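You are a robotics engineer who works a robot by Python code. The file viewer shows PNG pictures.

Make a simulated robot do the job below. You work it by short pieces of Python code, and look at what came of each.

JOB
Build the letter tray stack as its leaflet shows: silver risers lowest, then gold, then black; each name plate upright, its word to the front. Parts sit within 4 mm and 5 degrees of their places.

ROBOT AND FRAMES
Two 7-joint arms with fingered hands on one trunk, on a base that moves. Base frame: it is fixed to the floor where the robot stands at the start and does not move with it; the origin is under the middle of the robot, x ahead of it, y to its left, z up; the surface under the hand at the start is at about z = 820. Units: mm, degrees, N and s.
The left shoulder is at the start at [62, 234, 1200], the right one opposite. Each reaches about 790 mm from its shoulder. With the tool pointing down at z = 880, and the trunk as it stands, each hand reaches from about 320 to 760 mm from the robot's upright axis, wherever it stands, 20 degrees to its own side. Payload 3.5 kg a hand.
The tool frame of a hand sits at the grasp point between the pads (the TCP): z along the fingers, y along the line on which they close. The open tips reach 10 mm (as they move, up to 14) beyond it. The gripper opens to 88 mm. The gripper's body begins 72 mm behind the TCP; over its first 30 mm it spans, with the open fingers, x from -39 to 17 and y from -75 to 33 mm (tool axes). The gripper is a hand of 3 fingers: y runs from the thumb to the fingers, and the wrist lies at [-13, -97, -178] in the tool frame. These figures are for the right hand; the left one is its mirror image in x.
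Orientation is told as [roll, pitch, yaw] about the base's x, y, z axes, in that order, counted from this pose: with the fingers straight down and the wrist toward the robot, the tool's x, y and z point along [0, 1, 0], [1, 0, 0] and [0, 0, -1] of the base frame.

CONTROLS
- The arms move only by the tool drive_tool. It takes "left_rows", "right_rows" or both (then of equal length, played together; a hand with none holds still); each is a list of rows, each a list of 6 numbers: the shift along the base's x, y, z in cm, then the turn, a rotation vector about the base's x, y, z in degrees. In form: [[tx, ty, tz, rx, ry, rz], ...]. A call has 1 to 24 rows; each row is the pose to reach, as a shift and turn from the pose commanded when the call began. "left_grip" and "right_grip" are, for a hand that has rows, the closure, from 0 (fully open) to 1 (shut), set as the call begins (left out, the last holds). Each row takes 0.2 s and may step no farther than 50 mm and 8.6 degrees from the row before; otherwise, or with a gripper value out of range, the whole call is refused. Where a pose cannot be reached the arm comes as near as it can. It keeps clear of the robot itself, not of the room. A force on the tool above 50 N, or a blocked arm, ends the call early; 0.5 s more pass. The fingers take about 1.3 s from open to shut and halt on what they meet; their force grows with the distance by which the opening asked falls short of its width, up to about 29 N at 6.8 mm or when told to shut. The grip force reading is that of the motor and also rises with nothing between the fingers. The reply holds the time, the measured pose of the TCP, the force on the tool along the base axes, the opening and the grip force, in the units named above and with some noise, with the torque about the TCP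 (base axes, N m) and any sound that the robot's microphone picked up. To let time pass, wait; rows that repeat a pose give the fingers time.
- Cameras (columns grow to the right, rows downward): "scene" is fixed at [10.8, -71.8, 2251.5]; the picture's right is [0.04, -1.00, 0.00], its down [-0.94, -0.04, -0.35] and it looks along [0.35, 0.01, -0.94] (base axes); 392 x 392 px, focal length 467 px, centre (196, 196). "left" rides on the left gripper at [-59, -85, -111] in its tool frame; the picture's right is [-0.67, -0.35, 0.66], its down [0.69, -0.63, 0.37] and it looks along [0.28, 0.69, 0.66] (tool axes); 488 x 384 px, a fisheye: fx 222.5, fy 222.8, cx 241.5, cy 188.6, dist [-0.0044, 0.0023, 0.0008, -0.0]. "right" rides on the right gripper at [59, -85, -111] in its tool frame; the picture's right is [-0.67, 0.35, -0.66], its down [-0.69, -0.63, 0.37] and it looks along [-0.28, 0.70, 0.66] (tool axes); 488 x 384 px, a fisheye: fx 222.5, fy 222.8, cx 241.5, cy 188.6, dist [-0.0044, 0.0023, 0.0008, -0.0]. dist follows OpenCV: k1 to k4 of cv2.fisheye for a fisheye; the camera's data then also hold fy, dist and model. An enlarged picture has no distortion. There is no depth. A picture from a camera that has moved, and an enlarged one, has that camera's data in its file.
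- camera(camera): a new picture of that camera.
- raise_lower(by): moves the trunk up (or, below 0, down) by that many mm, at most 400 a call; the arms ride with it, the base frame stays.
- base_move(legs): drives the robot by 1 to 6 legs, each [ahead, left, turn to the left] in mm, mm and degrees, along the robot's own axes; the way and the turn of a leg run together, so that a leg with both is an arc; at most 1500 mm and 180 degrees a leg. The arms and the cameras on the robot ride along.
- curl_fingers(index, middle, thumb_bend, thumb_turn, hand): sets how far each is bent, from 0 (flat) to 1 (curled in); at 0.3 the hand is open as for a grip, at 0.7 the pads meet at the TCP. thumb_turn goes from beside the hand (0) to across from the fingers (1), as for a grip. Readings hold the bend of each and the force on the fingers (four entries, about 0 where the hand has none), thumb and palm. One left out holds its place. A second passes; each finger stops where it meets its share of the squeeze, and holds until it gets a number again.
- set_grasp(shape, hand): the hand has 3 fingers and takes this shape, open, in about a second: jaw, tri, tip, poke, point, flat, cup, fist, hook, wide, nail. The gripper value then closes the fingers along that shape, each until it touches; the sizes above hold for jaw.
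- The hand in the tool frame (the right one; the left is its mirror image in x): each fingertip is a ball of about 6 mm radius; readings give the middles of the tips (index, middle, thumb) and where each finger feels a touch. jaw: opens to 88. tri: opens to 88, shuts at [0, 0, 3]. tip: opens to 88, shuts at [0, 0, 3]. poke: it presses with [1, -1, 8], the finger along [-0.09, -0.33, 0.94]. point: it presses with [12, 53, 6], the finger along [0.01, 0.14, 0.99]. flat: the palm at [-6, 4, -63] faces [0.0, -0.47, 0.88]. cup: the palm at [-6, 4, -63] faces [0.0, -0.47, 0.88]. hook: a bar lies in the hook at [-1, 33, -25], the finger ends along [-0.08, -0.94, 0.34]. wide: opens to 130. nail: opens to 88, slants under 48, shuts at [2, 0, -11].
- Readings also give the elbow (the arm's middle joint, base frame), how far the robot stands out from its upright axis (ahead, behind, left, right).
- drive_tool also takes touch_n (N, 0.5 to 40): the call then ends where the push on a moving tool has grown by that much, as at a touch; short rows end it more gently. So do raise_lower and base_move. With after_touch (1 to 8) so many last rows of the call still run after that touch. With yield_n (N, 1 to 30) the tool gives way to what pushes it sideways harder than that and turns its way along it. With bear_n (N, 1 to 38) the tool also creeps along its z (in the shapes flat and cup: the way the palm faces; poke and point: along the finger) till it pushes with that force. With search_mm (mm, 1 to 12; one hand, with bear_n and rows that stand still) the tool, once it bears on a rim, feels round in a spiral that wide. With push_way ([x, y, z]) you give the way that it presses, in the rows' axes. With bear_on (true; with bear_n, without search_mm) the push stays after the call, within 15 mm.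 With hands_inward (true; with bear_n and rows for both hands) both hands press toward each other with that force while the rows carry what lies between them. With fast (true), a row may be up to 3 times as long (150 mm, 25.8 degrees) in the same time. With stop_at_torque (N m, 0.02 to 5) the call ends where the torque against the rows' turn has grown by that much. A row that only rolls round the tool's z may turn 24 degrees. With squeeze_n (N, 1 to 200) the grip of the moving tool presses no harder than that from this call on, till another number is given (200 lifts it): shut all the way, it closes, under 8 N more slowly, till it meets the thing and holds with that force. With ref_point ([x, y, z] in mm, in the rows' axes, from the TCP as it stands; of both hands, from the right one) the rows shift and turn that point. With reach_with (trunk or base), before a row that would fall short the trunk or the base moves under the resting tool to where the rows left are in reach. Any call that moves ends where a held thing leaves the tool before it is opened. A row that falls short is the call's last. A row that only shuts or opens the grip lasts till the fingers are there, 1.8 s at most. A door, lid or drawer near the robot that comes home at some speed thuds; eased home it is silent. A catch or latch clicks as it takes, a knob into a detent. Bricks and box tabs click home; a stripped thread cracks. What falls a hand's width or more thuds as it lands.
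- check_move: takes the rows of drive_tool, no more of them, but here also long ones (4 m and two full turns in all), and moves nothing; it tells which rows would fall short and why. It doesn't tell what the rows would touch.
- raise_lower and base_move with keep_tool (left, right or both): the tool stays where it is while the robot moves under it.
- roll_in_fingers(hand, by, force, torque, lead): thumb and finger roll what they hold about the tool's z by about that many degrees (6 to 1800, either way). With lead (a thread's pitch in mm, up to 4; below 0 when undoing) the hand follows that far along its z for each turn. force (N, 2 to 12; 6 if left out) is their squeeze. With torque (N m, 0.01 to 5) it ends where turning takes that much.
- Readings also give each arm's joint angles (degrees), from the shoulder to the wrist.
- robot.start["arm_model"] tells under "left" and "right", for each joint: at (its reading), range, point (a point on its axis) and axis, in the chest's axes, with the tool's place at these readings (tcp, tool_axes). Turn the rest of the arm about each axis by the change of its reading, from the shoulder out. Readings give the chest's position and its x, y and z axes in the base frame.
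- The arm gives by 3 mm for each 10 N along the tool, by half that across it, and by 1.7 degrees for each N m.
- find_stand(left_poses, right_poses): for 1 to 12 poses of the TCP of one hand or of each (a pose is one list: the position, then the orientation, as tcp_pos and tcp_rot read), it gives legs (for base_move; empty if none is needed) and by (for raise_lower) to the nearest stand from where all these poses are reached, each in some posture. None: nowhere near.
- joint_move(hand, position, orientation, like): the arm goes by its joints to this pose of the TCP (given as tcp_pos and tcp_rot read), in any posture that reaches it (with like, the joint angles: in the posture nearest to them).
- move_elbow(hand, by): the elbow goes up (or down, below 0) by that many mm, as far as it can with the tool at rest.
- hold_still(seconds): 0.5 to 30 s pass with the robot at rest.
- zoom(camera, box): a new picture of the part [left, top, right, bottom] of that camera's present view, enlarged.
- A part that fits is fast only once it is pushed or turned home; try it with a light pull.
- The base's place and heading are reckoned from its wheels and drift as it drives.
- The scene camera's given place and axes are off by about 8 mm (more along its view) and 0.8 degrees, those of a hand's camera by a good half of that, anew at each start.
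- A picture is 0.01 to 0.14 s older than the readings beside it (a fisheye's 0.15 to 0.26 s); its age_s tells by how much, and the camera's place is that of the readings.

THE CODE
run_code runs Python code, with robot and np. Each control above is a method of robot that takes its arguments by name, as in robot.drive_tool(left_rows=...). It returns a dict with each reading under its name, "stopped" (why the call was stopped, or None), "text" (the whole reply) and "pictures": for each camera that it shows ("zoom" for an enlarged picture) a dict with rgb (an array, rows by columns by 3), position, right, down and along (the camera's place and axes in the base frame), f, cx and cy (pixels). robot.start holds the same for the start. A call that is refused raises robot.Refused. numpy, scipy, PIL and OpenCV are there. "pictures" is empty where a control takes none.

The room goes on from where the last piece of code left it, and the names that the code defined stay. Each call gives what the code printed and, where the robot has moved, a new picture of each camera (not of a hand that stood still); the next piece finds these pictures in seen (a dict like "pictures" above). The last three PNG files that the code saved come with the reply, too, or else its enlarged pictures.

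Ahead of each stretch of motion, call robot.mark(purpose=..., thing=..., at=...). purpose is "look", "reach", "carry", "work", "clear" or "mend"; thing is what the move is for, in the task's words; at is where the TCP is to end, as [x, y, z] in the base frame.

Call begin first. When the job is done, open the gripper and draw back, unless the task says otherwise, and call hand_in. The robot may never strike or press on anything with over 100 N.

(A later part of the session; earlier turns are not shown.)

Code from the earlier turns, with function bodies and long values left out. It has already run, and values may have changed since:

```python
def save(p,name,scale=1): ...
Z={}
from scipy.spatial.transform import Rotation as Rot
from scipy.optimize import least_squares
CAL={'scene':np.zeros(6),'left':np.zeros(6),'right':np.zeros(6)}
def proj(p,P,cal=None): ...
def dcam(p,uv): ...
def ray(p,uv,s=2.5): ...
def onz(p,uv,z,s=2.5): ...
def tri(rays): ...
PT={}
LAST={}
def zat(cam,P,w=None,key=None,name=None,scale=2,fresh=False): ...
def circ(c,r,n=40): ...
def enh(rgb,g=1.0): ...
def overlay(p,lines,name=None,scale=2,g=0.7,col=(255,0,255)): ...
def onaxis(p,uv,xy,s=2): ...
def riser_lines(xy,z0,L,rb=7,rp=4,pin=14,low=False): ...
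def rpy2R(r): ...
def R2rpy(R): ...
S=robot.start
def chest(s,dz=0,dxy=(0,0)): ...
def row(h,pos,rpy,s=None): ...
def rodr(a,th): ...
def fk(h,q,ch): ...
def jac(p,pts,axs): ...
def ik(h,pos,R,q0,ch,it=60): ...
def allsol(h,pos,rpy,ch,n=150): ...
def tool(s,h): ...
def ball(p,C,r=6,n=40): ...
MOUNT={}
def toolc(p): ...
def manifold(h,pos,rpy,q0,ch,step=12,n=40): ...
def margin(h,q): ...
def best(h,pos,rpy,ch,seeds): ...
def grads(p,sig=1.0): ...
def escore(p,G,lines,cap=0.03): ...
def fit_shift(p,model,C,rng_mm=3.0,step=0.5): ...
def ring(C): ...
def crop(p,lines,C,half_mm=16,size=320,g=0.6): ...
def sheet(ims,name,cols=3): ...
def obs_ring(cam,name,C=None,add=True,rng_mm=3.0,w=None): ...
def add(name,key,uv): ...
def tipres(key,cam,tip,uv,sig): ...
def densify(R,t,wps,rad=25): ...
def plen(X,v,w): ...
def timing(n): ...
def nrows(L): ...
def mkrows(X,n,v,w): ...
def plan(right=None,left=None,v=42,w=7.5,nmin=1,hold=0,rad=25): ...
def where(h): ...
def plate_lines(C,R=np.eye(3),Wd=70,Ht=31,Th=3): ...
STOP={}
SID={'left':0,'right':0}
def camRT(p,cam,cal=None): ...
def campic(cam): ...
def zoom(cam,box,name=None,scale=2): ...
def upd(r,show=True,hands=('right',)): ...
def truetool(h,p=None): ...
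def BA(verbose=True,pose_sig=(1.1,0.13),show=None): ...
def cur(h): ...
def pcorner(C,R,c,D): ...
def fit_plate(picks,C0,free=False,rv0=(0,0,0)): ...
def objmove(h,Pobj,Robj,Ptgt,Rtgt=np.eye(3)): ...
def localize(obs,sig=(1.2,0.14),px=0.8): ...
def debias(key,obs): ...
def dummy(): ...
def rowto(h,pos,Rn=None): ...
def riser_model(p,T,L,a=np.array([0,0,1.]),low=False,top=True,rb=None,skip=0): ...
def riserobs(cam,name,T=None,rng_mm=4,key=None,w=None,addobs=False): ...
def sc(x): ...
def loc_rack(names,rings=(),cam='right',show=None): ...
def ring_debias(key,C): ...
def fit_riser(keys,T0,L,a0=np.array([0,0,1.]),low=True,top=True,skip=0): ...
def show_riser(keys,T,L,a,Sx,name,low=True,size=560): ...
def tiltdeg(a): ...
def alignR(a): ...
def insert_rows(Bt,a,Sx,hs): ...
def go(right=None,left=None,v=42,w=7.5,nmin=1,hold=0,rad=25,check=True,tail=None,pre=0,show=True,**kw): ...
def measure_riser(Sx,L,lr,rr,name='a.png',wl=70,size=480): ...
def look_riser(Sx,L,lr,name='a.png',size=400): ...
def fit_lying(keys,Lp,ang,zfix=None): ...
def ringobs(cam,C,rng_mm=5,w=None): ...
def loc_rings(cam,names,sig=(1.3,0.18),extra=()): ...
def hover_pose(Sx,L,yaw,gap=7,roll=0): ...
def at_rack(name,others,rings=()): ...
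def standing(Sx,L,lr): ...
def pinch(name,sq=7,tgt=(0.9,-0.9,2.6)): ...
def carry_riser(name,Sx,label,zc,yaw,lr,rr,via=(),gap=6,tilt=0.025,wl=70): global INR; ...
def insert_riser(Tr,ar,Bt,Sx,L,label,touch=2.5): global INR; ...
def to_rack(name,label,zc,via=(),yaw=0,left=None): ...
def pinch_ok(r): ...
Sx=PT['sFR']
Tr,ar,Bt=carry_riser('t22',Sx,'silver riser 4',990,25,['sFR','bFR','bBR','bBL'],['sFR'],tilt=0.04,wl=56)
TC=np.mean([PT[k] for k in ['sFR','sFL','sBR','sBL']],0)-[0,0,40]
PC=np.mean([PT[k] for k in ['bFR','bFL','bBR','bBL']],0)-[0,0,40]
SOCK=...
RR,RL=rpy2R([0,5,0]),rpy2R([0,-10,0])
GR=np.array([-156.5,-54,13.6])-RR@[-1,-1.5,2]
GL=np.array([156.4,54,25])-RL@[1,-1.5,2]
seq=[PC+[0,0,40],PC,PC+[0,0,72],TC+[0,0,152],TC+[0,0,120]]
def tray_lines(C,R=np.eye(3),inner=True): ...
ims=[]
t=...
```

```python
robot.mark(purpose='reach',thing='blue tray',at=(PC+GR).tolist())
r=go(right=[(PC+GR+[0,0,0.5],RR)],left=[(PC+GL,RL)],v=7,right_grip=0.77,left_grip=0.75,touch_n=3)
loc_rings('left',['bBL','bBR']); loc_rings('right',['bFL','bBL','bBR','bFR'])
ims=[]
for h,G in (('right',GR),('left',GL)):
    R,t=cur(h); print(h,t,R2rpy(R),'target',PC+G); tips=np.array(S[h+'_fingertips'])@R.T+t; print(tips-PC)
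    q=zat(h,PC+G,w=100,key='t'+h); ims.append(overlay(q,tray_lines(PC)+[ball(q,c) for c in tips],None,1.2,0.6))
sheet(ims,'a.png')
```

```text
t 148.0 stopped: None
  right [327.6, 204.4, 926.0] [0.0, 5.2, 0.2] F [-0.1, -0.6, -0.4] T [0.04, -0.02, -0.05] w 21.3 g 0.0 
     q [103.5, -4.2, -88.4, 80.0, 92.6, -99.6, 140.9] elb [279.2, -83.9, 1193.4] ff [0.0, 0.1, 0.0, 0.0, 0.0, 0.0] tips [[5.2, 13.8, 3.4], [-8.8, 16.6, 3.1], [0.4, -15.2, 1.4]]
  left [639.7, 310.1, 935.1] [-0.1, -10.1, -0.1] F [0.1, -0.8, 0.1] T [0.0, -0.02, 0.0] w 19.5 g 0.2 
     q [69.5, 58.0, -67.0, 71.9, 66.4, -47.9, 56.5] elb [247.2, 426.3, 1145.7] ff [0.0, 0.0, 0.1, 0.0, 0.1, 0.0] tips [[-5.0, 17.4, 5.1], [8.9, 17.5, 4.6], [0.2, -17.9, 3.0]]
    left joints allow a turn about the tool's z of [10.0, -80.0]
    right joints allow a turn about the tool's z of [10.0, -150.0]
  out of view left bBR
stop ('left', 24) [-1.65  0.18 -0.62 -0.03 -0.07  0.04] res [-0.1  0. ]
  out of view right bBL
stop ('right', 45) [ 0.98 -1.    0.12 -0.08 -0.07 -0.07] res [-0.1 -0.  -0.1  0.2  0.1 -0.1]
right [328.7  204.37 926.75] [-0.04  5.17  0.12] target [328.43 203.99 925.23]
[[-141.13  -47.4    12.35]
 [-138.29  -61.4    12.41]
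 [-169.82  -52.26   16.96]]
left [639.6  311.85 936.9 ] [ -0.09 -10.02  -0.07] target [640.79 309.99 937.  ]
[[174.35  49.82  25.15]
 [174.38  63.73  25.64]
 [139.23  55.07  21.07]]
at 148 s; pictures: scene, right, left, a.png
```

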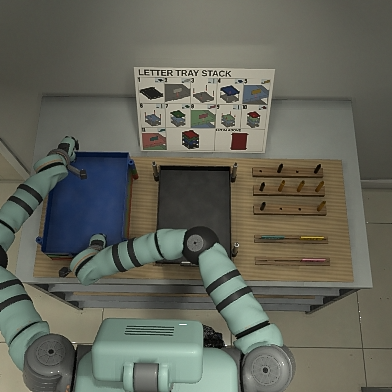

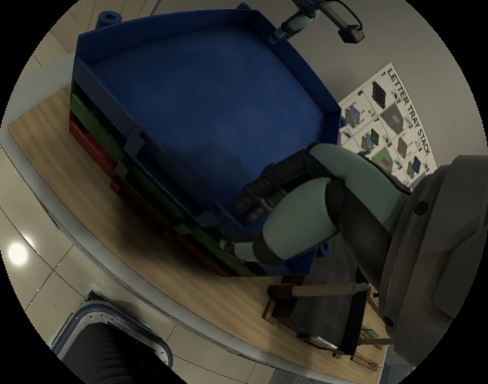

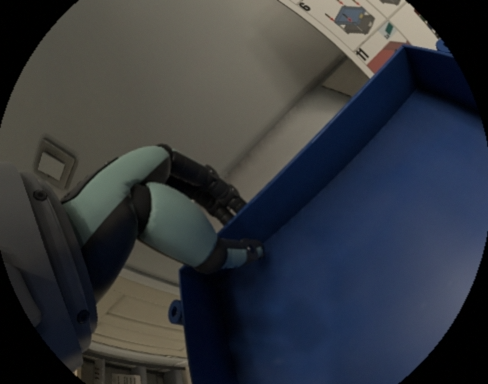

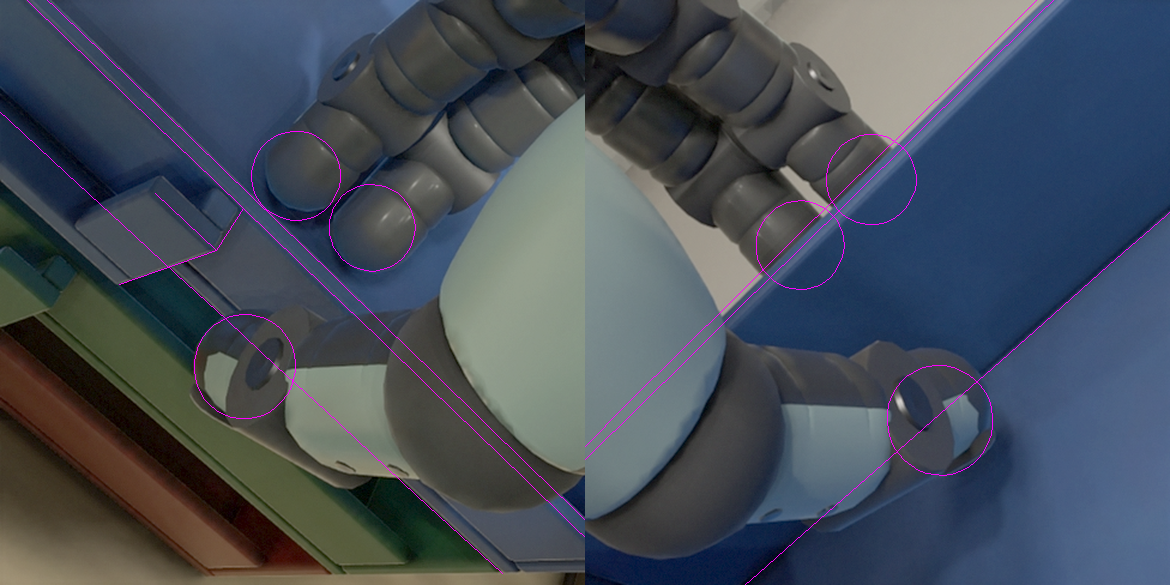

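```python
r=upd(robot.drive_tool(right_rows=[[0,0,-0.1,0,0,0]]+[[0,0,-0.22,0,0,0]]*5,left_rows=[[0.03,0,0,0,0,0]]*6,right_grip=1.0,left_grip=1.0,squeeze_n=200),hands=('right','left'))
def tray_pose(C0,cam='scene',names=('FR','FL','BR','BL'),rng=5):
    out={}
    for n in names:
        o=ringobs(cam,C0+SOCK[n],rng_mm=rng)
        if o: out[n]=o
    return out
ob=tray_pose(PC)
for n,o in ob.items(): print(n,onz(Z[o[0]],o[2],PC[2]+40,1)-PC-SOCK[n])
ims=[]
for h,G in (('right',GR),('left',GL)):
    R,t=cur(h); tips=np.array(S[h+'_fingertips'])@R.T+t
    q=zat(h,PC+G,w=100,key='t'+h); ims.append(overlay(q,[],None,1.0,0.6))
sheet(ims,'a.png')
```

```text
t 150.4 stopped: None
  right [328.6, 205.2, 922.2] [0.1, 5.2, 0.3] F [-2.3, -0.9, -0.4] T [0.0, -0.06, 0.04] w 0.1 g 29.2 
     q [103.1, -4.3, -88.7, 79.9, 92.1, -99.3, 140.9] elb [280.5, -82.5, 1190.8] ff [15.5, 8.9, 0.0, 0.0, 27.1, 0.0] tips [[4.3, 2.9, 2.8], [-10.2, 2.9, 2.0], [1.1, -6.5, 0.5]]
  left [640.0, 309.7, 934.6] [-0.1, -10.1, -0.1] F [3.7, 1.2, -0.3] T [-0.03, -0.01, 0.04] w 0.0 g 28.8 
     q [69.5, 58.0, -66.9, 72.0, 66.2, -48.0, 56.8] elb [247.2, 426.3, 1145.7] ff [19.8, 8.4, 0.0, 0.0, 25.4, 0.0] tips [[-4.8, 3.1, 4.3], [10.2, 3.5, 2.0], [-0.2, -6.5, 1.6]]
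    left_mean force [0.33, -0.06, -0.15]
    left_touch [[-5.1, 0.2, 3.1], [10.0, 1.1, 1.8], [0.9, -3.0, 1.6]]
    right_mean force [-0.68, -0.14, 0.33]
    right_touch [[4.0, 0.7, 2.3], [-10.1, -0.6, 3.4], [0.6, -3.2, 0.3]]
    left joints allow a turn about the tool's z of [10.0, -80.0]
    right joints allow a turn about the tool's z of [10.0, -140.0]
  rejected scene  6.8 3.8
  rejected scene  4.6 4.6
FL [ 0.52 -0.08  0.  ]
BR [ 0.66 -0.19  0.  ]
at 150 s; pictures: scene, right, left, a.png
```

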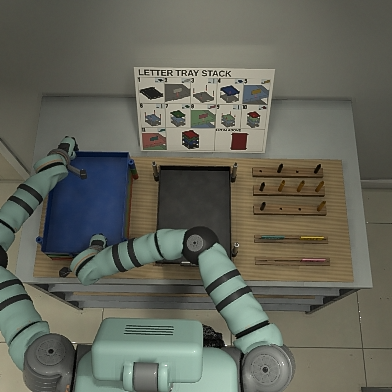

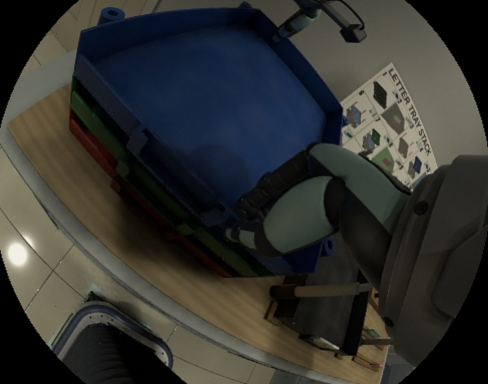

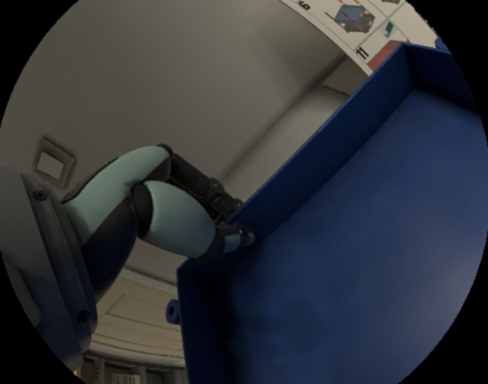

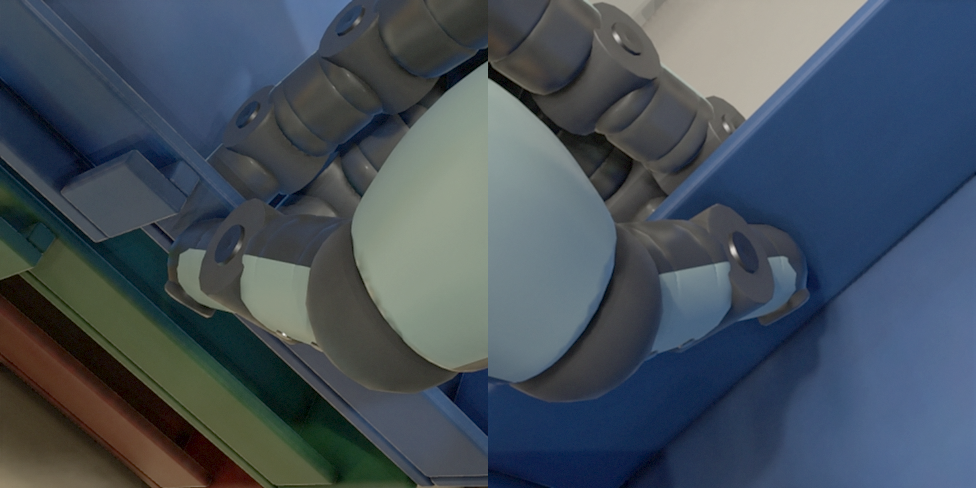

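```python
robot.mark(purpose='carry',thing='blue tray',at=(TC+[0,0,120]+GR).tolist())
rows=[[0,0,h/10,0,0,0] for h in [4,14,30,48,64,75,80]]
r=upd(robot.drive_tool(right_rows=rows,left_rows=rows),hands=('right','left'))
C1=PC+[0,0,80]
ims=[]
for cam in ['right','left']:
    q=zat(cam,C1+([0,0,20] if cam=='right' else [120,0,20]),w=300,key='t'+cam); ims.append(overlay(q,tray_lines(C1),None,1.2,0.6))
q=zat('scene',C1,w=140,key='ts'); ims.append(overlay(q,tray_lines(C1),None,585/392,0.6))
sheet(ims,'a.png')
```

```text
t 152.3 stopped: None
  right [327.9, 204.1, 1004.8] [0.1, 5.2, 0.3] F [0.3, 0.1, -1.5] T [0.0, 0.0, 0.04] w 0.1 g 29.1 
     q [114.6, 0.9, -84.5, 83.4, 104.1, -101.3, 140.0] elb [277.0, -89.7, 1261.3] ff [15.9, 9.7, 0.1, 0.1, 25.7, 0.0] tips [[4.3, 2.9, 2.8], [-9.9, 2.9, 2.8], [1.1, -6.5, 0.5]]
  left [640.9, 310.1, 1014.9] [-0.1, -10.0, -0.1] F [-0.5, -0.1, -2.0] T [0.0, 0.06, 0.03] w 0.0 g 29.1 
     q [76.1, 62.0, -64.7, 75.4, 76.0, -57.2, 55.0] elb [246.8, 434.2, 1182.4] ff [19.3, 7.8, 0.0, 0.1, 27.2, 0.0] tips [[-4.8, 3.1, 4.3], [11.8, 4.1, 3.5], [-0.2, -6.5, 1.6]]
    left_touch [[-4.1, 0.1, 3.2], [11.0, -0.3, 1.7], [-0.6, -3.3, 2.7]]
    right_touch [[3.8, -0.8, 3.2], [-9.3, 0.4, 3.6], [-0.4, -3.0, 0.9]]
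    left joints allow a turn about the tool's z of [60.0, -80.0]
    right joints allow a turn about the tool's z of [0.0, -150.0]
at 152 s; pictures: scene, right, left, a.png
```

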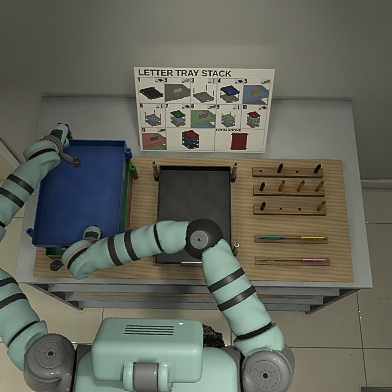

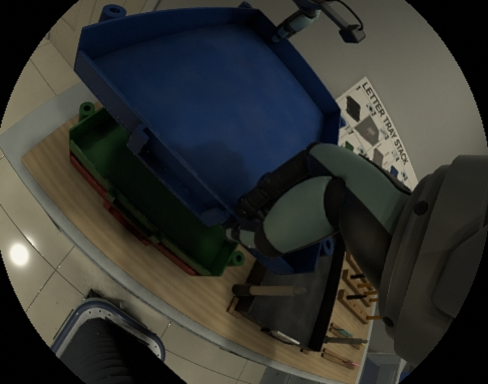

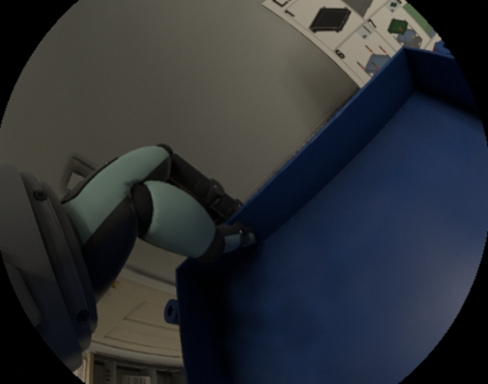

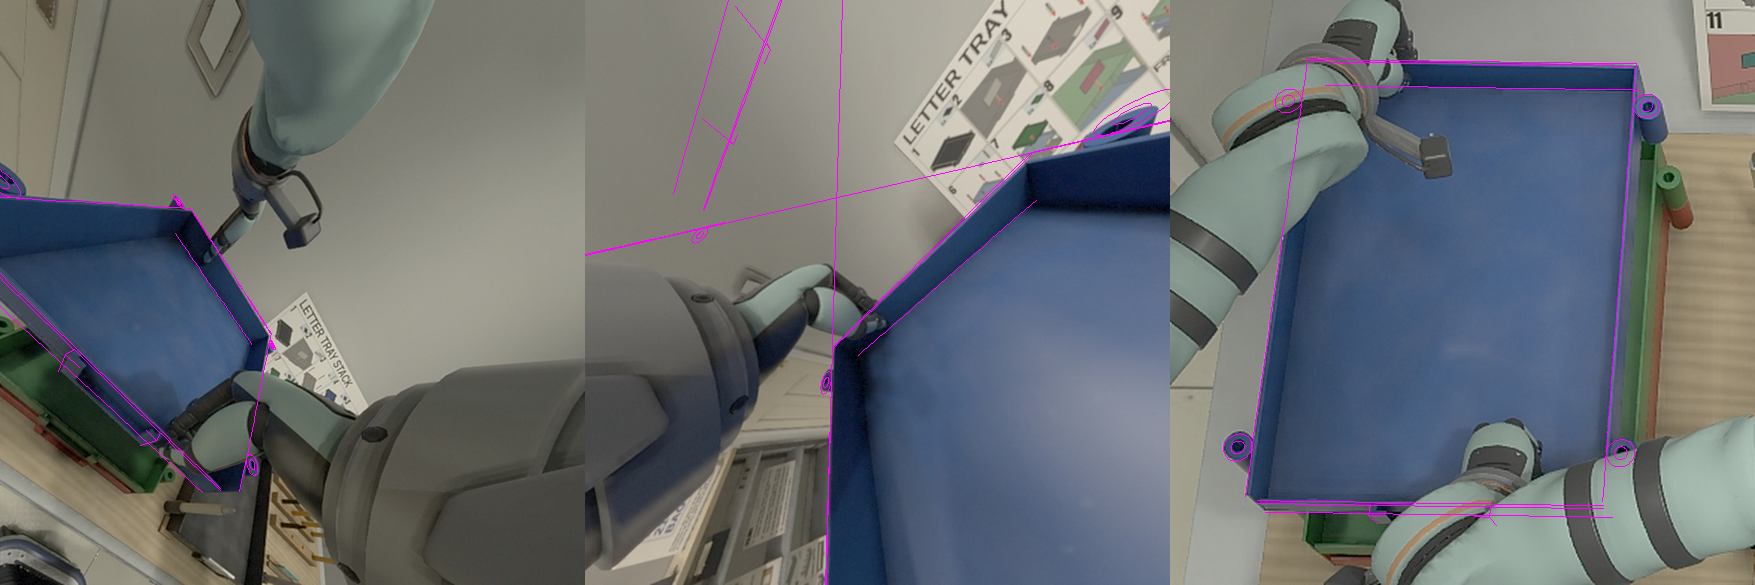

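```python
def both(pts,tail=(4,2.5,1.5),v=38,rad=20,**kw):
    "same shifts (mm) for both hands"
    pts=[np.array(p,float) for p in pts]; pts[-1]=pts[-1]+[0,0,sum(tail)]
    X=densify(np.eye(3),np.zeros(3),[(p,None) for p in pts],rad); n=nrows(plen(X,v,7)[-1])
    s=plen(X,v,7); n+=2; u=(1-np.cos(np.pi*np.arange(1,n+1)/n))/2*0.5+0.5*timing(n)
    rows=[[float(np.interp(x*s[-1],s,X[:,k]))/10 for k in range(3)]+[0,0,0] for x in u]
    for d in tail: x=list(rows[-1]); x[2]-=d/10; rows.append(x)
    c=robot.check_move(right_rows=rows,left_rows=rows)['text']
    if 'every row is in reach' not in c: print(c); raise RuntimeError
    return upd(robot.drive_tool(right_rows=rows,left_rows=rows,**kw),hands=('right','left'))
D=TC-PC
r=both([[D[0],D[1],0],[D[0],D[1],974-989.8]])
C1=TC*[1,1,0]+[0,0,974]
q=zat('scene',C1,w=130,key='ts'); overlay(q,tray_lines(C1),'a.png',2,0.6)
```

```text
t 155.7 stopped: None
  right [324.1, -117.4, 986.8] [0.0, 4.8, -0.1] F [1.6, 1.4, -3.2] T [0.01, -0.04, 0.01] w 0.1 g 29.4 
     q [99.2, 60.5, -91.5, 142.6, 86.1, -96.9, 138.9] elb [263.5, -403.5, 1266.4] ff [16.7, 10.6, 0.1, 0.1, 25.5, 0.0] tips [[4.3, 2.9, 2.8], [-9.8, 2.9, 2.1], [1.1, -6.5, 0.5]]
  left [636.2, -10.3, 999.9] [0.1, -10.0, -0.1] F [-1.3, -1.2, -3.2] T [-0.01, 0.03, 0.07] w 0.0 g 29.0 
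     q [90.1, 20.4, -71.0, 58.6, 64.3, -76.0, 87.3] elb [318.6, 220.0, 1169.0] ff [19.9, 8.1, 0.0, 0.1, 29.3, 0.1] tips [[-5.4, 2.5, 2.9], [9.7, 3.0, 3.2], [-0.2, -6.5, 1.6]]
    left_touch [[-4.6, 0.1, 3.3], [8.8, -0.2, 1.6], [-1.3, -2.5, 2.8]]
    right_touch [[4.6, -0.2, 2.5], [-10.1, 0.4, 2.7], [-0.1, -2.6, 1.3]]
    left joints allow a turn about the tool's z of [70.0, -40.0]
    right joints allow a turn about the tool's z of [30.0, -150.0]
at 156 s; pictures: scene, right, left, a.png
```

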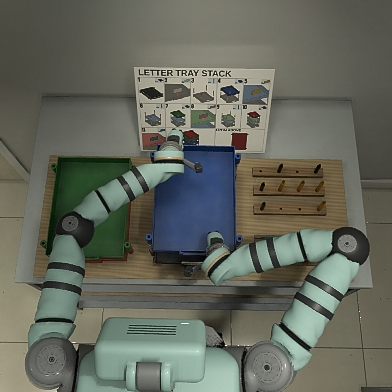

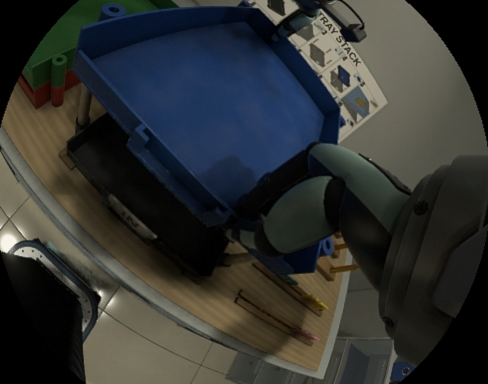

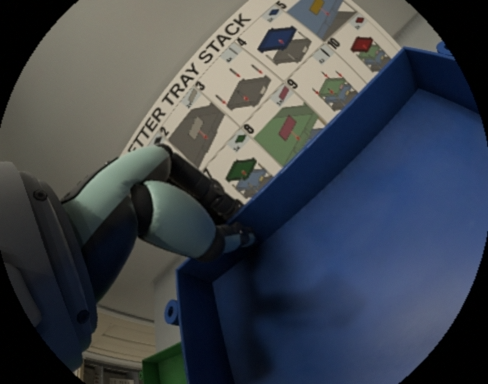

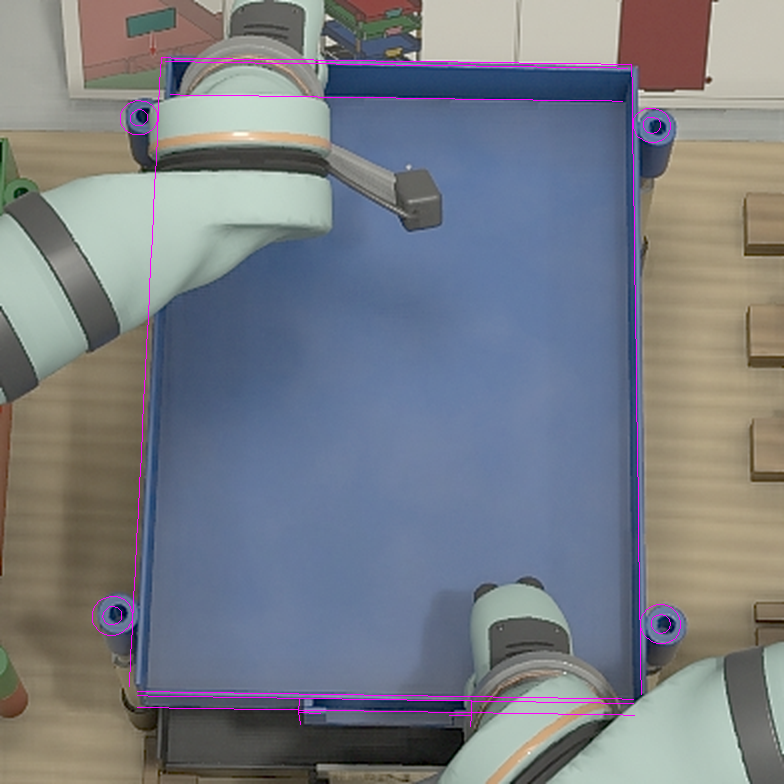

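```python
def fit_tray(C0,static=(),views=None,show=None):
    views=views or {'scene':['FR','FL','BR','BL'],'right':['FL','FR','BL'],'left':['BL','BR']}
    ob=[]; ims=[]
    for cam,ns in views.items():
        for n in ns:
            o=ringobs(cam,C0+SOCK[n],rng_mm=5,w=30 if cam=='scene' else None)
            if o:
                ob.append((cam,o[0],SOCK[n],o[2],True,n))
                if show: Cn=onz(Z[o[0]],o[2],C0[2]+40,1); ims.append(crop(Z[o[0]],ring(Cn),Cn,size=160))
    for cam,P in static:
        o=ringobs(cam,P)
        if o: ob.append((cam,o[0],o[1],o[2],False,'st'))
    sg=np.array([1.2]*3+[.15]*3)
    def f(x):
        R=Rot.from_rotvec(np.radians(x[3:6])).as_matrix(); c={'scene':CAL['scene'],'right':CAL['right']+x[6:12],'left':CAL['left']+x[12:18]}
        r=[]
        for cam,k,P,uv,mv,n in ob:
            W=x[:3]+R@P if mv else P; mm=np.linalg.norm(W-Z[k]['position'])/Z[k]['f']
            r.append((proj(Z[k],W,c[cam])-uv)*mm/0.25)
        return np.concatenate(r+[x[6:12]/sg,x[12:18]/sg,[(x[2]-C0[2])/4],x[3:5]/2])
    s=least_squares(f,np.concatenate([C0,np.zeros(15)]),loss='soft_l1',f_scale=2.); x=s.x
    sd=np.sqrt(np.diag(np.linalg.inv(s.jac.T@s.jac)))
    for h,v in (('right',x[6:12]),('left',x[12:18])): STOP[(h,SID[h])]=v
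    R=Rot.from_rotvec(np.radians(x[3:6])).as_matrix()
    print('tray',x[:3]-TC*[1,1,0],'rot',x[3:6],'sd',sd[:6]); print('  res',[(o[0][0]+o[5],np.round(np.linalg.norm(s.fun[2*i:2*i+2])*.25,1).item()) for i,o in enumerate(ob)])
    for n,v in SOCK.items(): b=x[:3]+R@(v*[1,1,0]); print('  ',n,'hole - riser xy',(b-PT['s'+n])[:2],'z',round(b[2],1))
    if show: sheet(ims,show,9)
    return x[:3],R
GPC=PC-[0,0,40]
Ct,Rt=fit_tray(C1,static=[('right',GPC+SOCK['FR']),('right',GPC+SOCK['FL'])],show='a.png')
```

```text
out of view right 
  out of view left 
  out of view right 
tray [  0.57  -1.79 974.01] rot [ 1.21  0.22 -0.01] sd [0.22 0.15 0.47 0.14 0.13 0.05]
  res [('sFR', 0.1), ('sFL', 0.1), ('sBR', 0.2), ('sBL', 0.2), ('rFL', 0.1), ('rFR', 0.0), ('lBL', 0.0), ('rst', 0.1)]
   FR hole - riser xy [ 0.55 -1.82] z 971.8
   FL hole - riser xy [ 0.46 -1.92] z 977.1
   BR hole - riser xy [ 0.52 -1.73] z 970.9
   BL hole - riser xy [ 0.74 -1.69] z 976.2
at 156 s; pictures: a.png
```

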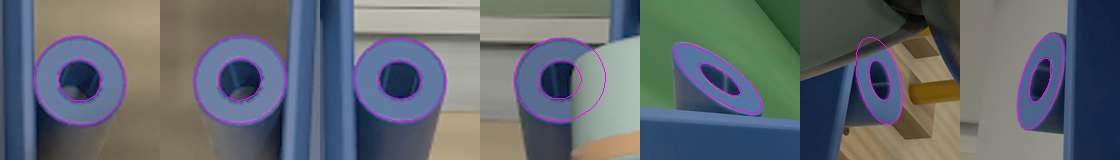

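```python
def tray_rows(Ct,Rt,zs,xy=None):
    xy=TC[:2] if xy is None else xy; out={}
    for h in ('right','left'):
        R,t=cur(h); out[h+'_rows']=[rowto(h,np.array([xy[0],xy[1],z])+Rt.T@(t-Ct),Rt.T@R) for z in zs]
    return out
zb=TC[2]+120
rows=tray_rows(Ct,Rt,zb+np.array([23,20,17,14,11,7,3,0,-2,-4,-6]))
z0={h:cur(h)[1][2]+rows[h+'_rows'][7][2]*10 for h in ('right','left')}
r=upd(robot.drive_tool(**rows,touch_n=5),hands=('right','left')); print(z0)
Ct,Rt=fit_tray(np.array([TC[0],TC[1],zb]),static=[('right',GPC+SOCK['FR'])])
R,t=cur('right'); q=zat('right',PT['sFL']+[0,0,70],w=70,key='ta'); a=overlay(q,[],None,1.2,0.6)
q=zat('right',PT['sFR']+[0,0,70],w=90,key='tb'); b=overlay(q,[],None,1.2,0.6); sheet([a,b],'a.png')
```

```text
t 158.3 stopped: stopped in row 11 (left hand): the force on the tool changed by as much as was asked; the commanded pose now lies on the row's line, as far along as the tool got
  right [322.5, -115.7, 963.2] [-1.2, 4.6, -0.1] F [0.8, 0.5, -0.2] T [-0.01, -0.05, 0.01] w 0.1 g 28.9 
     q [96.3, 57.2, -94.1, 141.3, 82.1, -98.5, 141.3] elb [271.3, -389.4, 1248.5] ff [16.7, 10.7, 0.1, 0.0, 25.8, 0.1] tips [[4.3, 2.9, 2.8], [-9.8, 2.9, 2.1], [1.1, -6.5, 0.5]]
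  left [633.4, -9.6, 973.7] [-0.9, -10.0, 0.2] F [-0.9, -1.6, 0.1] T [-0.01, -0.02, 0.01] w 0.0 g 29.0 
     q [87.7, 20.4, -72.7, 58.9, 61.7, -72.6, 88.5] elb [316.2, 225.8, 1159.3] ff [19.9, 8.7, 0.0, 0.1, 30.0, 0.1] tips [[-5.5, 2.9, 2.9], [10.7, 2.8, 3.5], [-0.2, -6.5, 1.6]]
    left_touch [[-5.0, -0.4, 3.0], [12.2, -0.2, 2.1], [0.2, -2.8, 1.8]]
    right_touch [[4.1, -0.7, 3.0], [-9.8, -0.4, 2.6], [0.9, -3.9, 1.1]]
    left joints allow a turn about the tool's z of [70.0, -40.0]
    right joints allow a turn about the tool's z of [20.0, -160.0]
    stopped in row 11 (left hand) the force on the tool changed by as much as was asked; the commanded pose now lies on the row's line, as far along as the tool got
{'right': np.float64(962.7060908249606), 'left': np.float64(975.2960955786817)}
  out of view right 
  out of view left 
tray [ -0.22   0.57 949.4 ] rot [ 0.04 -0.04  0.18] sd [0.2  0.15 0.45 0.14 0.13 0.05]
  res [('sFR', 0.0), ('sFL', 0.2), ('sBR', 0.2), ('sBL', 0.2), ('rFL', 0.1), ('rFR', 0.0), ('lBL', 0.0), ('rst', 0.1)]
   FR hole - riser xy [0.18 0.09] z 949.2
   FL hole - riser xy [-0.75  0.05] z 949.4
   BR hole - riser xy [0.15 1.01] z 949.4
   BL hole - riser xy [-0.48  1.11] z 949.6
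at 158 s; pictures: scene, right, left, a.png
```

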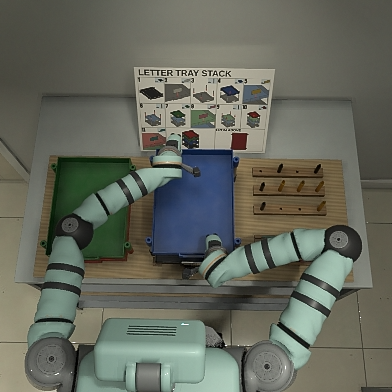

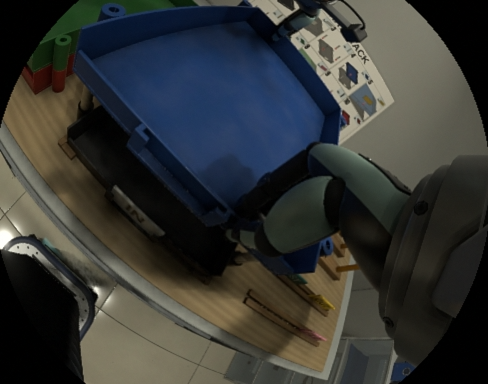

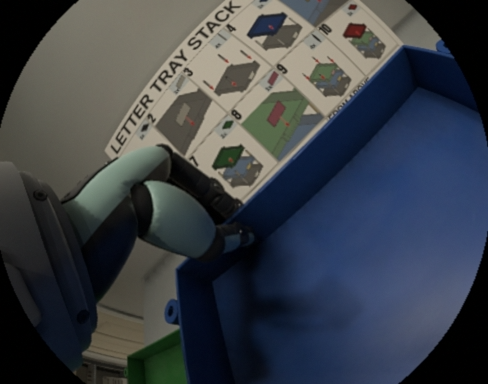

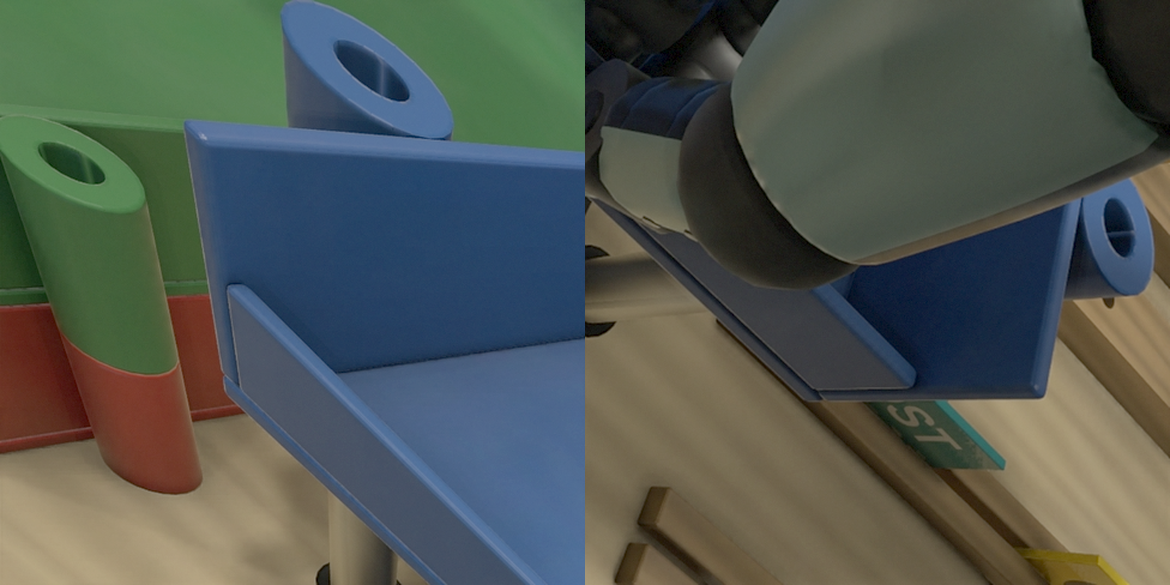

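```python
def camview(h,pos,rpy,pts):
    R=rpy2R(rpy); Rm,tm=MOUNT[h]; Rc=R@Rm; p=dict(LAST.get(h) or campic(h)); p.update(position=np.array(pos)+R@tm,_R=Rc,stop=None); return p['position'],np.round(proj(p,np.array(pts))).astype(int).tolist()
for lev,zt in (('2',989.4),('3',1091.4)):
    pts=[PT['s'+n]*[1,1,0]+[0,0,zt+dz] for n in ['FL','BL','BR','FR'] for dz in (0,100)]
    for pos,rpy in [([545,265,zt+150],[0,-20,-62]),([545,265,zt+130],[0,-28,-60])]:
        print(lev,pos,rpy,*camview('left',pos,rpy,pts))
Pm=(PT['outL']+PT['outR'])/2; RP_=rpy2R([0,-8,-3]); gp=Pm+[0,0,-4.8]-RP_@[-1,-1.5,2]; print(Pm,gp)
R,t=cur('right'); Rl,tl=cur('left')
rw=[(t+[0,0,55],[0,6,0],20),([410,-190,1025],[0,4,0],50),(gp+[0,0,75],RP_,30),(gp,RP_)]
lw=[(tl+[0,0,70],None,30),([590,150,1110],[0,-20,-30],60),([545,265,1120],[0,-28,-60])]
rows=plan(rw,lw); print(len(rows['right_rows']),robot.check_move(**rows)['text']); dummy()
```

```text
2 [545, 265, 1139.4] [0, -20, -62] [ 437.58  341.35 1214.63] [[440, 109], [414, 48], [310, 180], [271, 142], [309, 112], [283, 85], [388, 60], [364, 24]]
2 [545, 265, 1119.4] [0, -28, -60] [ 430.32  345.63 1177.5 ] [[454, 107], [420, 41], [320, 185], [279, 144], [326, 120], [299, 92], [404, 64], [378, 28]]
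3 [545, 265, 1241.4] [0, -20, -62] [ 437.58  341.35 1316.63] [[440, 109], [414, 48], [310, 180], [271, 142], [309, 112], [283, 85], [388, 60], [364, 24]]
3 [545, 265, 1221.4] [0, -28, -60] [ 430.32  345.63 1279.5 ] [[454, 107], [420, 41], [320, 185], [279, 144], [326, 120], [299, 92], [404, 64], [378, 28]]
[ 403.44 -427.68  860.89] [ 404.7  -426.75  858.28]
13 every row is in reach
left fingertips at the last pose, as now bent (base frame): [[544.0, 261.0, 1117.0], [558.0, 269.0, 1117.0], [544.0, 270.0, 1114.0]]
right fingertips at the last pose, as now bent (base frame): [[408.0, -422.0, 858.0], [407.0, -436.0, 858.0], [399.0, -426.0, 857.0]]
at 158 s; pictures: scene, _.png
```

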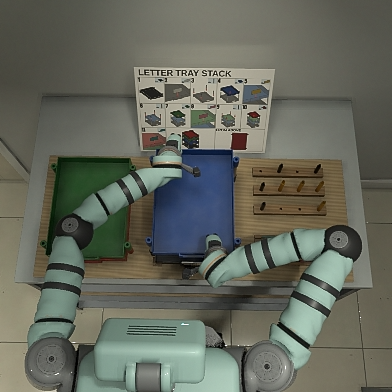

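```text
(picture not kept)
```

```python
robot.mark(purpose='clear',thing='blue tray',at=(t+[0,0,55]).tolist())
r=upd(robot.drive_tool(right_rows=[[0,0,0.05,0,0,0],[0,0,0.15,0,0,0]],left_rows=[[0,0,0.05,0,0,0],[0,0,0.15,0,0,0]],right_grip=0.68,left_grip=0.62),False)
robot.mark(purpose='reach',thing='yellow name plate OUT',at=gp.tolist())
R,t=cur('right'); Rl,tl=cur('left')
r=go(right=[(t+[0,0,58],[0,6,0],20),([410,-190,1028],[0,4,0],50),(gp+[0,0,80],RP_,30),(gp+[0,0,1],RP_)],left=[(tl+[0,0,75],None,30),([600,150,1120],[0,-18,-30],60),([572,265,1135],[0,-22,-62])],tail=[8,5,2],v=40)
loc_rack(['t20','t10','t11'],['sFR'][:0])
R,t=cur('right'); tips=np.array(S['right_fingertips'])@R.T+t
q=zat('right',t,w=130,key='g1'); a=overlay(q,[ball(q,c) for c in tips]+plate_lines(Pm,Ht=31.3),None,1.5,g=0.6)
q=zat('scene',Pm,w=40,key='s1'); b=overlay(q,plate_lines(Pm,Ht=31.3),None,732/392,g=0.7); sheet([a,b],'a.png')
```

```text
t 164.7 stopped: None
  right [406.5, -425.6, 858.0] [0.0, -8.2, -2.7] F [-0.5, -0.7, -0.7] T [0.02, -0.02, 0.01] w 29.9 g 0.1 
     q [56.0, 95.2, -89.6, 113.7, 17.9, -31.4, 105.1] elb [91.6, -528.5, 1215.6] ff [0.0, 0.1, 0.0, 0.1, 0.0, 0.0] tips [[5.4, 20.2, 3.1], [-8.6, 20.3, 3.0], [0.7, -21.7, 2.2]]
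  left [572.9, 266.2, 1135.0] [-0.1, -22.1, -62.1] F [1.0, -0.5, -0.4] T [0.02, 0.01, -0.02] w 33.5 g 0.1 
     q [71.1, 63.1, -37.7, 65.3, 143.6, -80.6, -27.4] elb [234.0, 444.6, 1179.5] ff [0.0, 0.0, 0.1, 0.1, 0.1, 0.0] tips [[-4.7, 22.3, 4.3], [9.4, 23.3, 2.7], [1.6, -24.4, 1.9]]
    left joints allow a turn about the tool's z of [40.0, -170.0]
    right joints allow a turn about the tool's z of [70.0, -300.0]
stop ('right', 51) [-0.41 -0.35 -0.56  0.09  0.04 -0.05] res [-0.3  0.2  0.1  0.1  0.1 -0.3]
true tool [ 406.27 -424.51  857.39] [ 0.14 -8.14 -2.72]
at 165 s; pictures: scene, right, left, a.png
```

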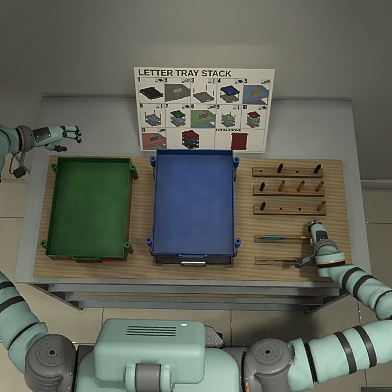

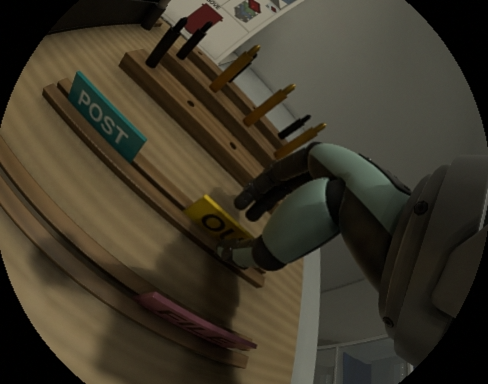

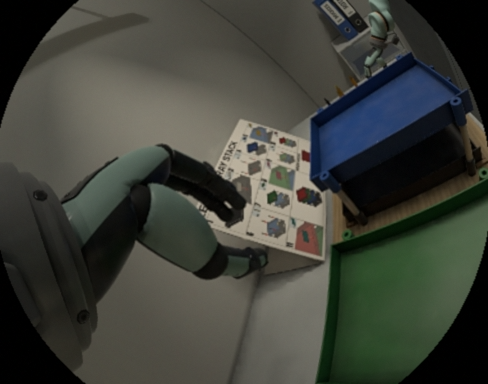

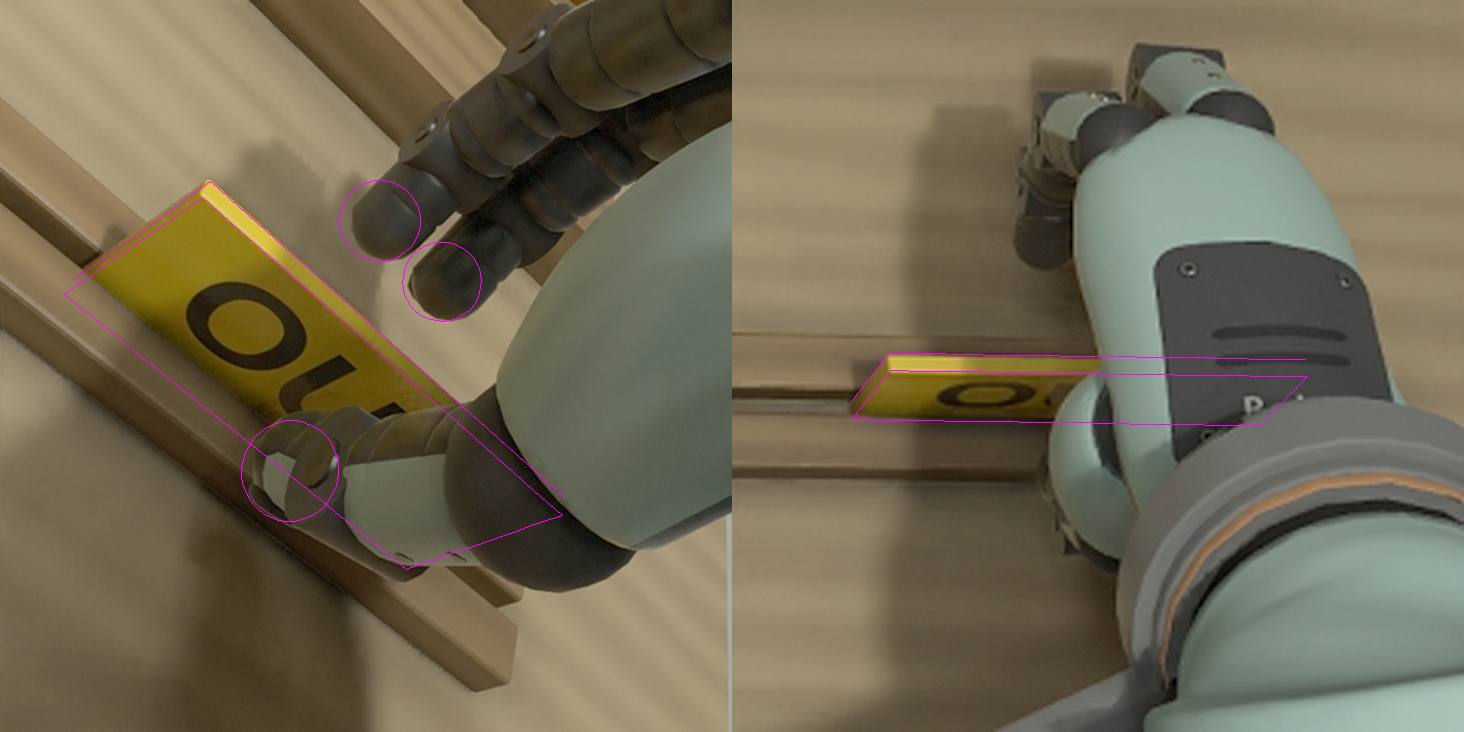

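```python
def level_pose(zb,names=('FR','FL','BR','BL')):
    "tray at rest at a known height: xy and yaw from the scene camera"
    C0=np.array([TC[0],TC[1],zb]); ob=[(n,ringobs('scene',C0+SOCK[n],w=30)) for n in names]; ob=[(n,o) for n,o in ob if o]
    A=np.array([SOCK[n][:2] for n,o in ob]); B=np.array([onz(Z[o[0]],o[2],zb+40,1)[:2] for n,o in ob])
    a=A-A.mean(0); b=B-B.mean(0); th=np.arctan2(np.sum(a[:,0]*b[:,1]-a[:,1]*b[:,0]),np.sum(a*b)); R=Rot.from_rotvec([0,0,th]).as_matrix()
    c=B.mean(0)-R[:2,:2]@A.mean(0); print('level',[n for n,o in ob],c-TC[:2],'yaw',round(np.degrees(th),2),'res',np.round(B-A@R[:2,:2].T-c,1).tolist())
    return np.array([c[0],c[1],zb]),R
CB,RBl=level_pose(TC[2]+120)
CG,RG=None,None
r=upd(robot.drive_tool(right_rows=[rowto('right',gp,RP_)]*6,right_grip=1.0,squeeze_n=200))
R,t=cur('right')
q=zat('right',t,w=130,key='g1'); a=overlay(q,plate_lines(Pm,Ht=31.3),None,1.2,g=0.6)
q=zat('scene',Pm,w=40,key='s1'); b=overlay(q,plate_lines(Pm,Ht=31.3),None,585/392,g=0.7); sheet([a,b],'a.png')
```

```text
level ['FR', 'FL', 'BR', 'BL'] [-0.78  0.26] yaw 0.08 res [[-0.0, -0.0], [-0.0, 0.1], [0.1, -0.1], [-0.0, 0.1]]
t 166.3 stopped: None
  right [404.1, -428.1, 861.6] [0.2, -8.1, -3.4] F [-0.9, 0.6, -0.2] T [0.0, 0.03, 0.0] w 0.1 g 0.4 
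     q [56.2, 95.9, -89.6, 114.1, 18.6, -31.5, 105.0] elb [89.9, -530.3, 1218.1] ff [0.0, 0.7, 0.1, 0.0, 0.6, 0.0] tips [[5.2, 7.6, 4.4], [-9.0, 3.6, 3.8], [0.0, -11.6, 2.3]]
    left_mean force [0.19, 0.07, -0.03]
    right_mean force [-0.27, 0.07, -0.01]
    right_touch [None, [-10.5, -0.7, 2.2], [-0.6, -4.7, 4.4]]
    right joints allow a turn about the tool's z of [70.0, -300.0]
at 166 s; pictures: scene, right, a.png
```

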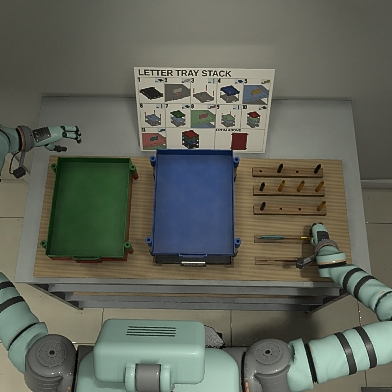

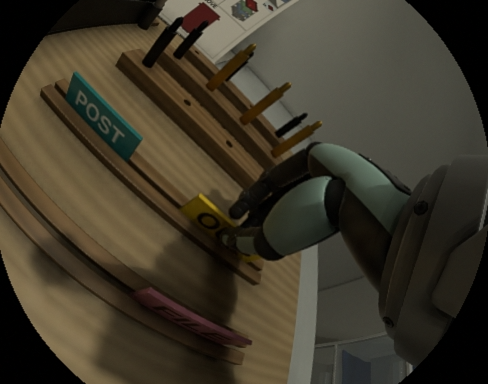

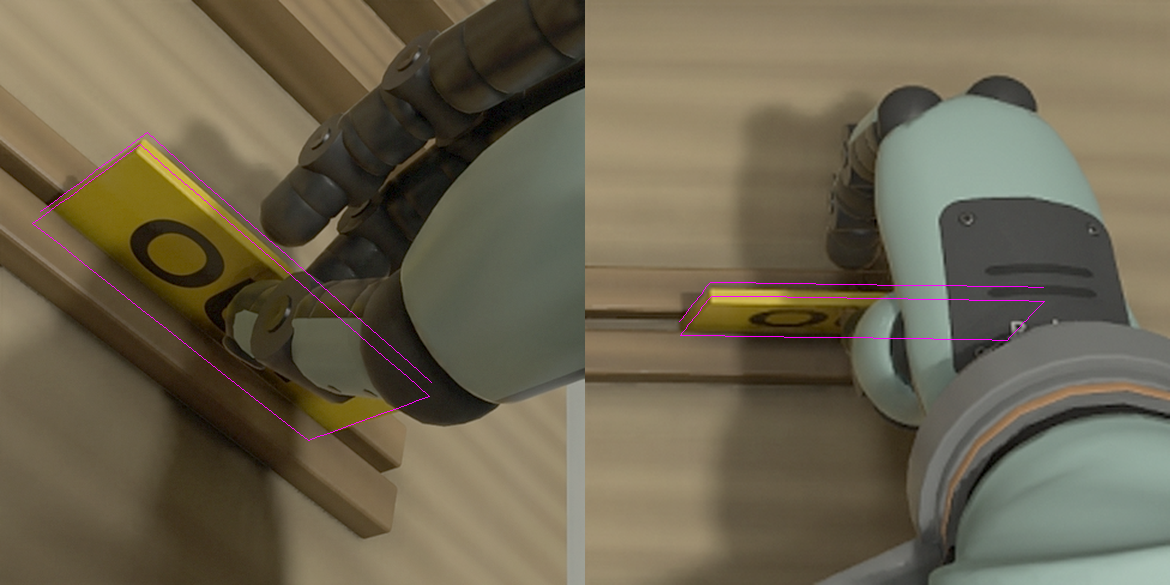

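```python
r=upd(robot.hold_still(seconds=0.6))
R,t=loc_rack(['t20','t10','t11','t12']); tips=np.array(S['right_fingertips'])@R.T+t; print(tips-Pm)
q=zat('right',t,w=110,key='g1'); a=overlay(q,plate_lines(Pm,Ht=31.3)+[ball(q,c) for c in tips],None,1.4,g=0.6)
q=zat('scene',Pm,w=40,key='s1'); b=overlay(q,plate_lines(Pm,Ht=31.3),None,683/392,g=0.7); sheet([a,b],'a.png')
```

```text
t 166.9 stopped: None
  right [403.9, -428.3, 861.2] [0.2, -8.0, -3.3] F [-0.6, 0.0, 0.5] T [0.01, 0.01, 0.04] w 0.5 g 29.7 
     q [56.2, 95.9, -89.6, 114.0, 18.5, -31.5, 105.0] elb [89.9, -530.3, 1218.1] ff [14.6, 11.0, 0.0, 0.0, 25.9, 0.0] tips [[4.3, 2.9, 1.7], [-9.0, 3.2, 3.7], [0.2, -6.7, 1.9]]
    left_mean force [0.33, 0.3, -0.27]
    right_mean force [-0.38, 0.04, 0.26]
    right_touch [[3.7, 0.1, 1.1], [-8.3, 0.0, 2.6], [0.4, -2.7, 2.3]]
stop ('right', 53) [ 0.21 -0.56 -0.92  0.04 -0.01  0.04] res [ 0.1 -0.1 -0.1  0.2 -0.1 -0.4  0.1  0.3]
true tool [ 404.39 -427.4   859.96] [ 0.12 -8.04 -3.26]
[[ 4.3   4.4  -2.2 ]
 [ 4.12 -8.9  -4.17]
 [-5.4   0.85 -3.75]]
at 167 s; pictures: scene, a.png
```

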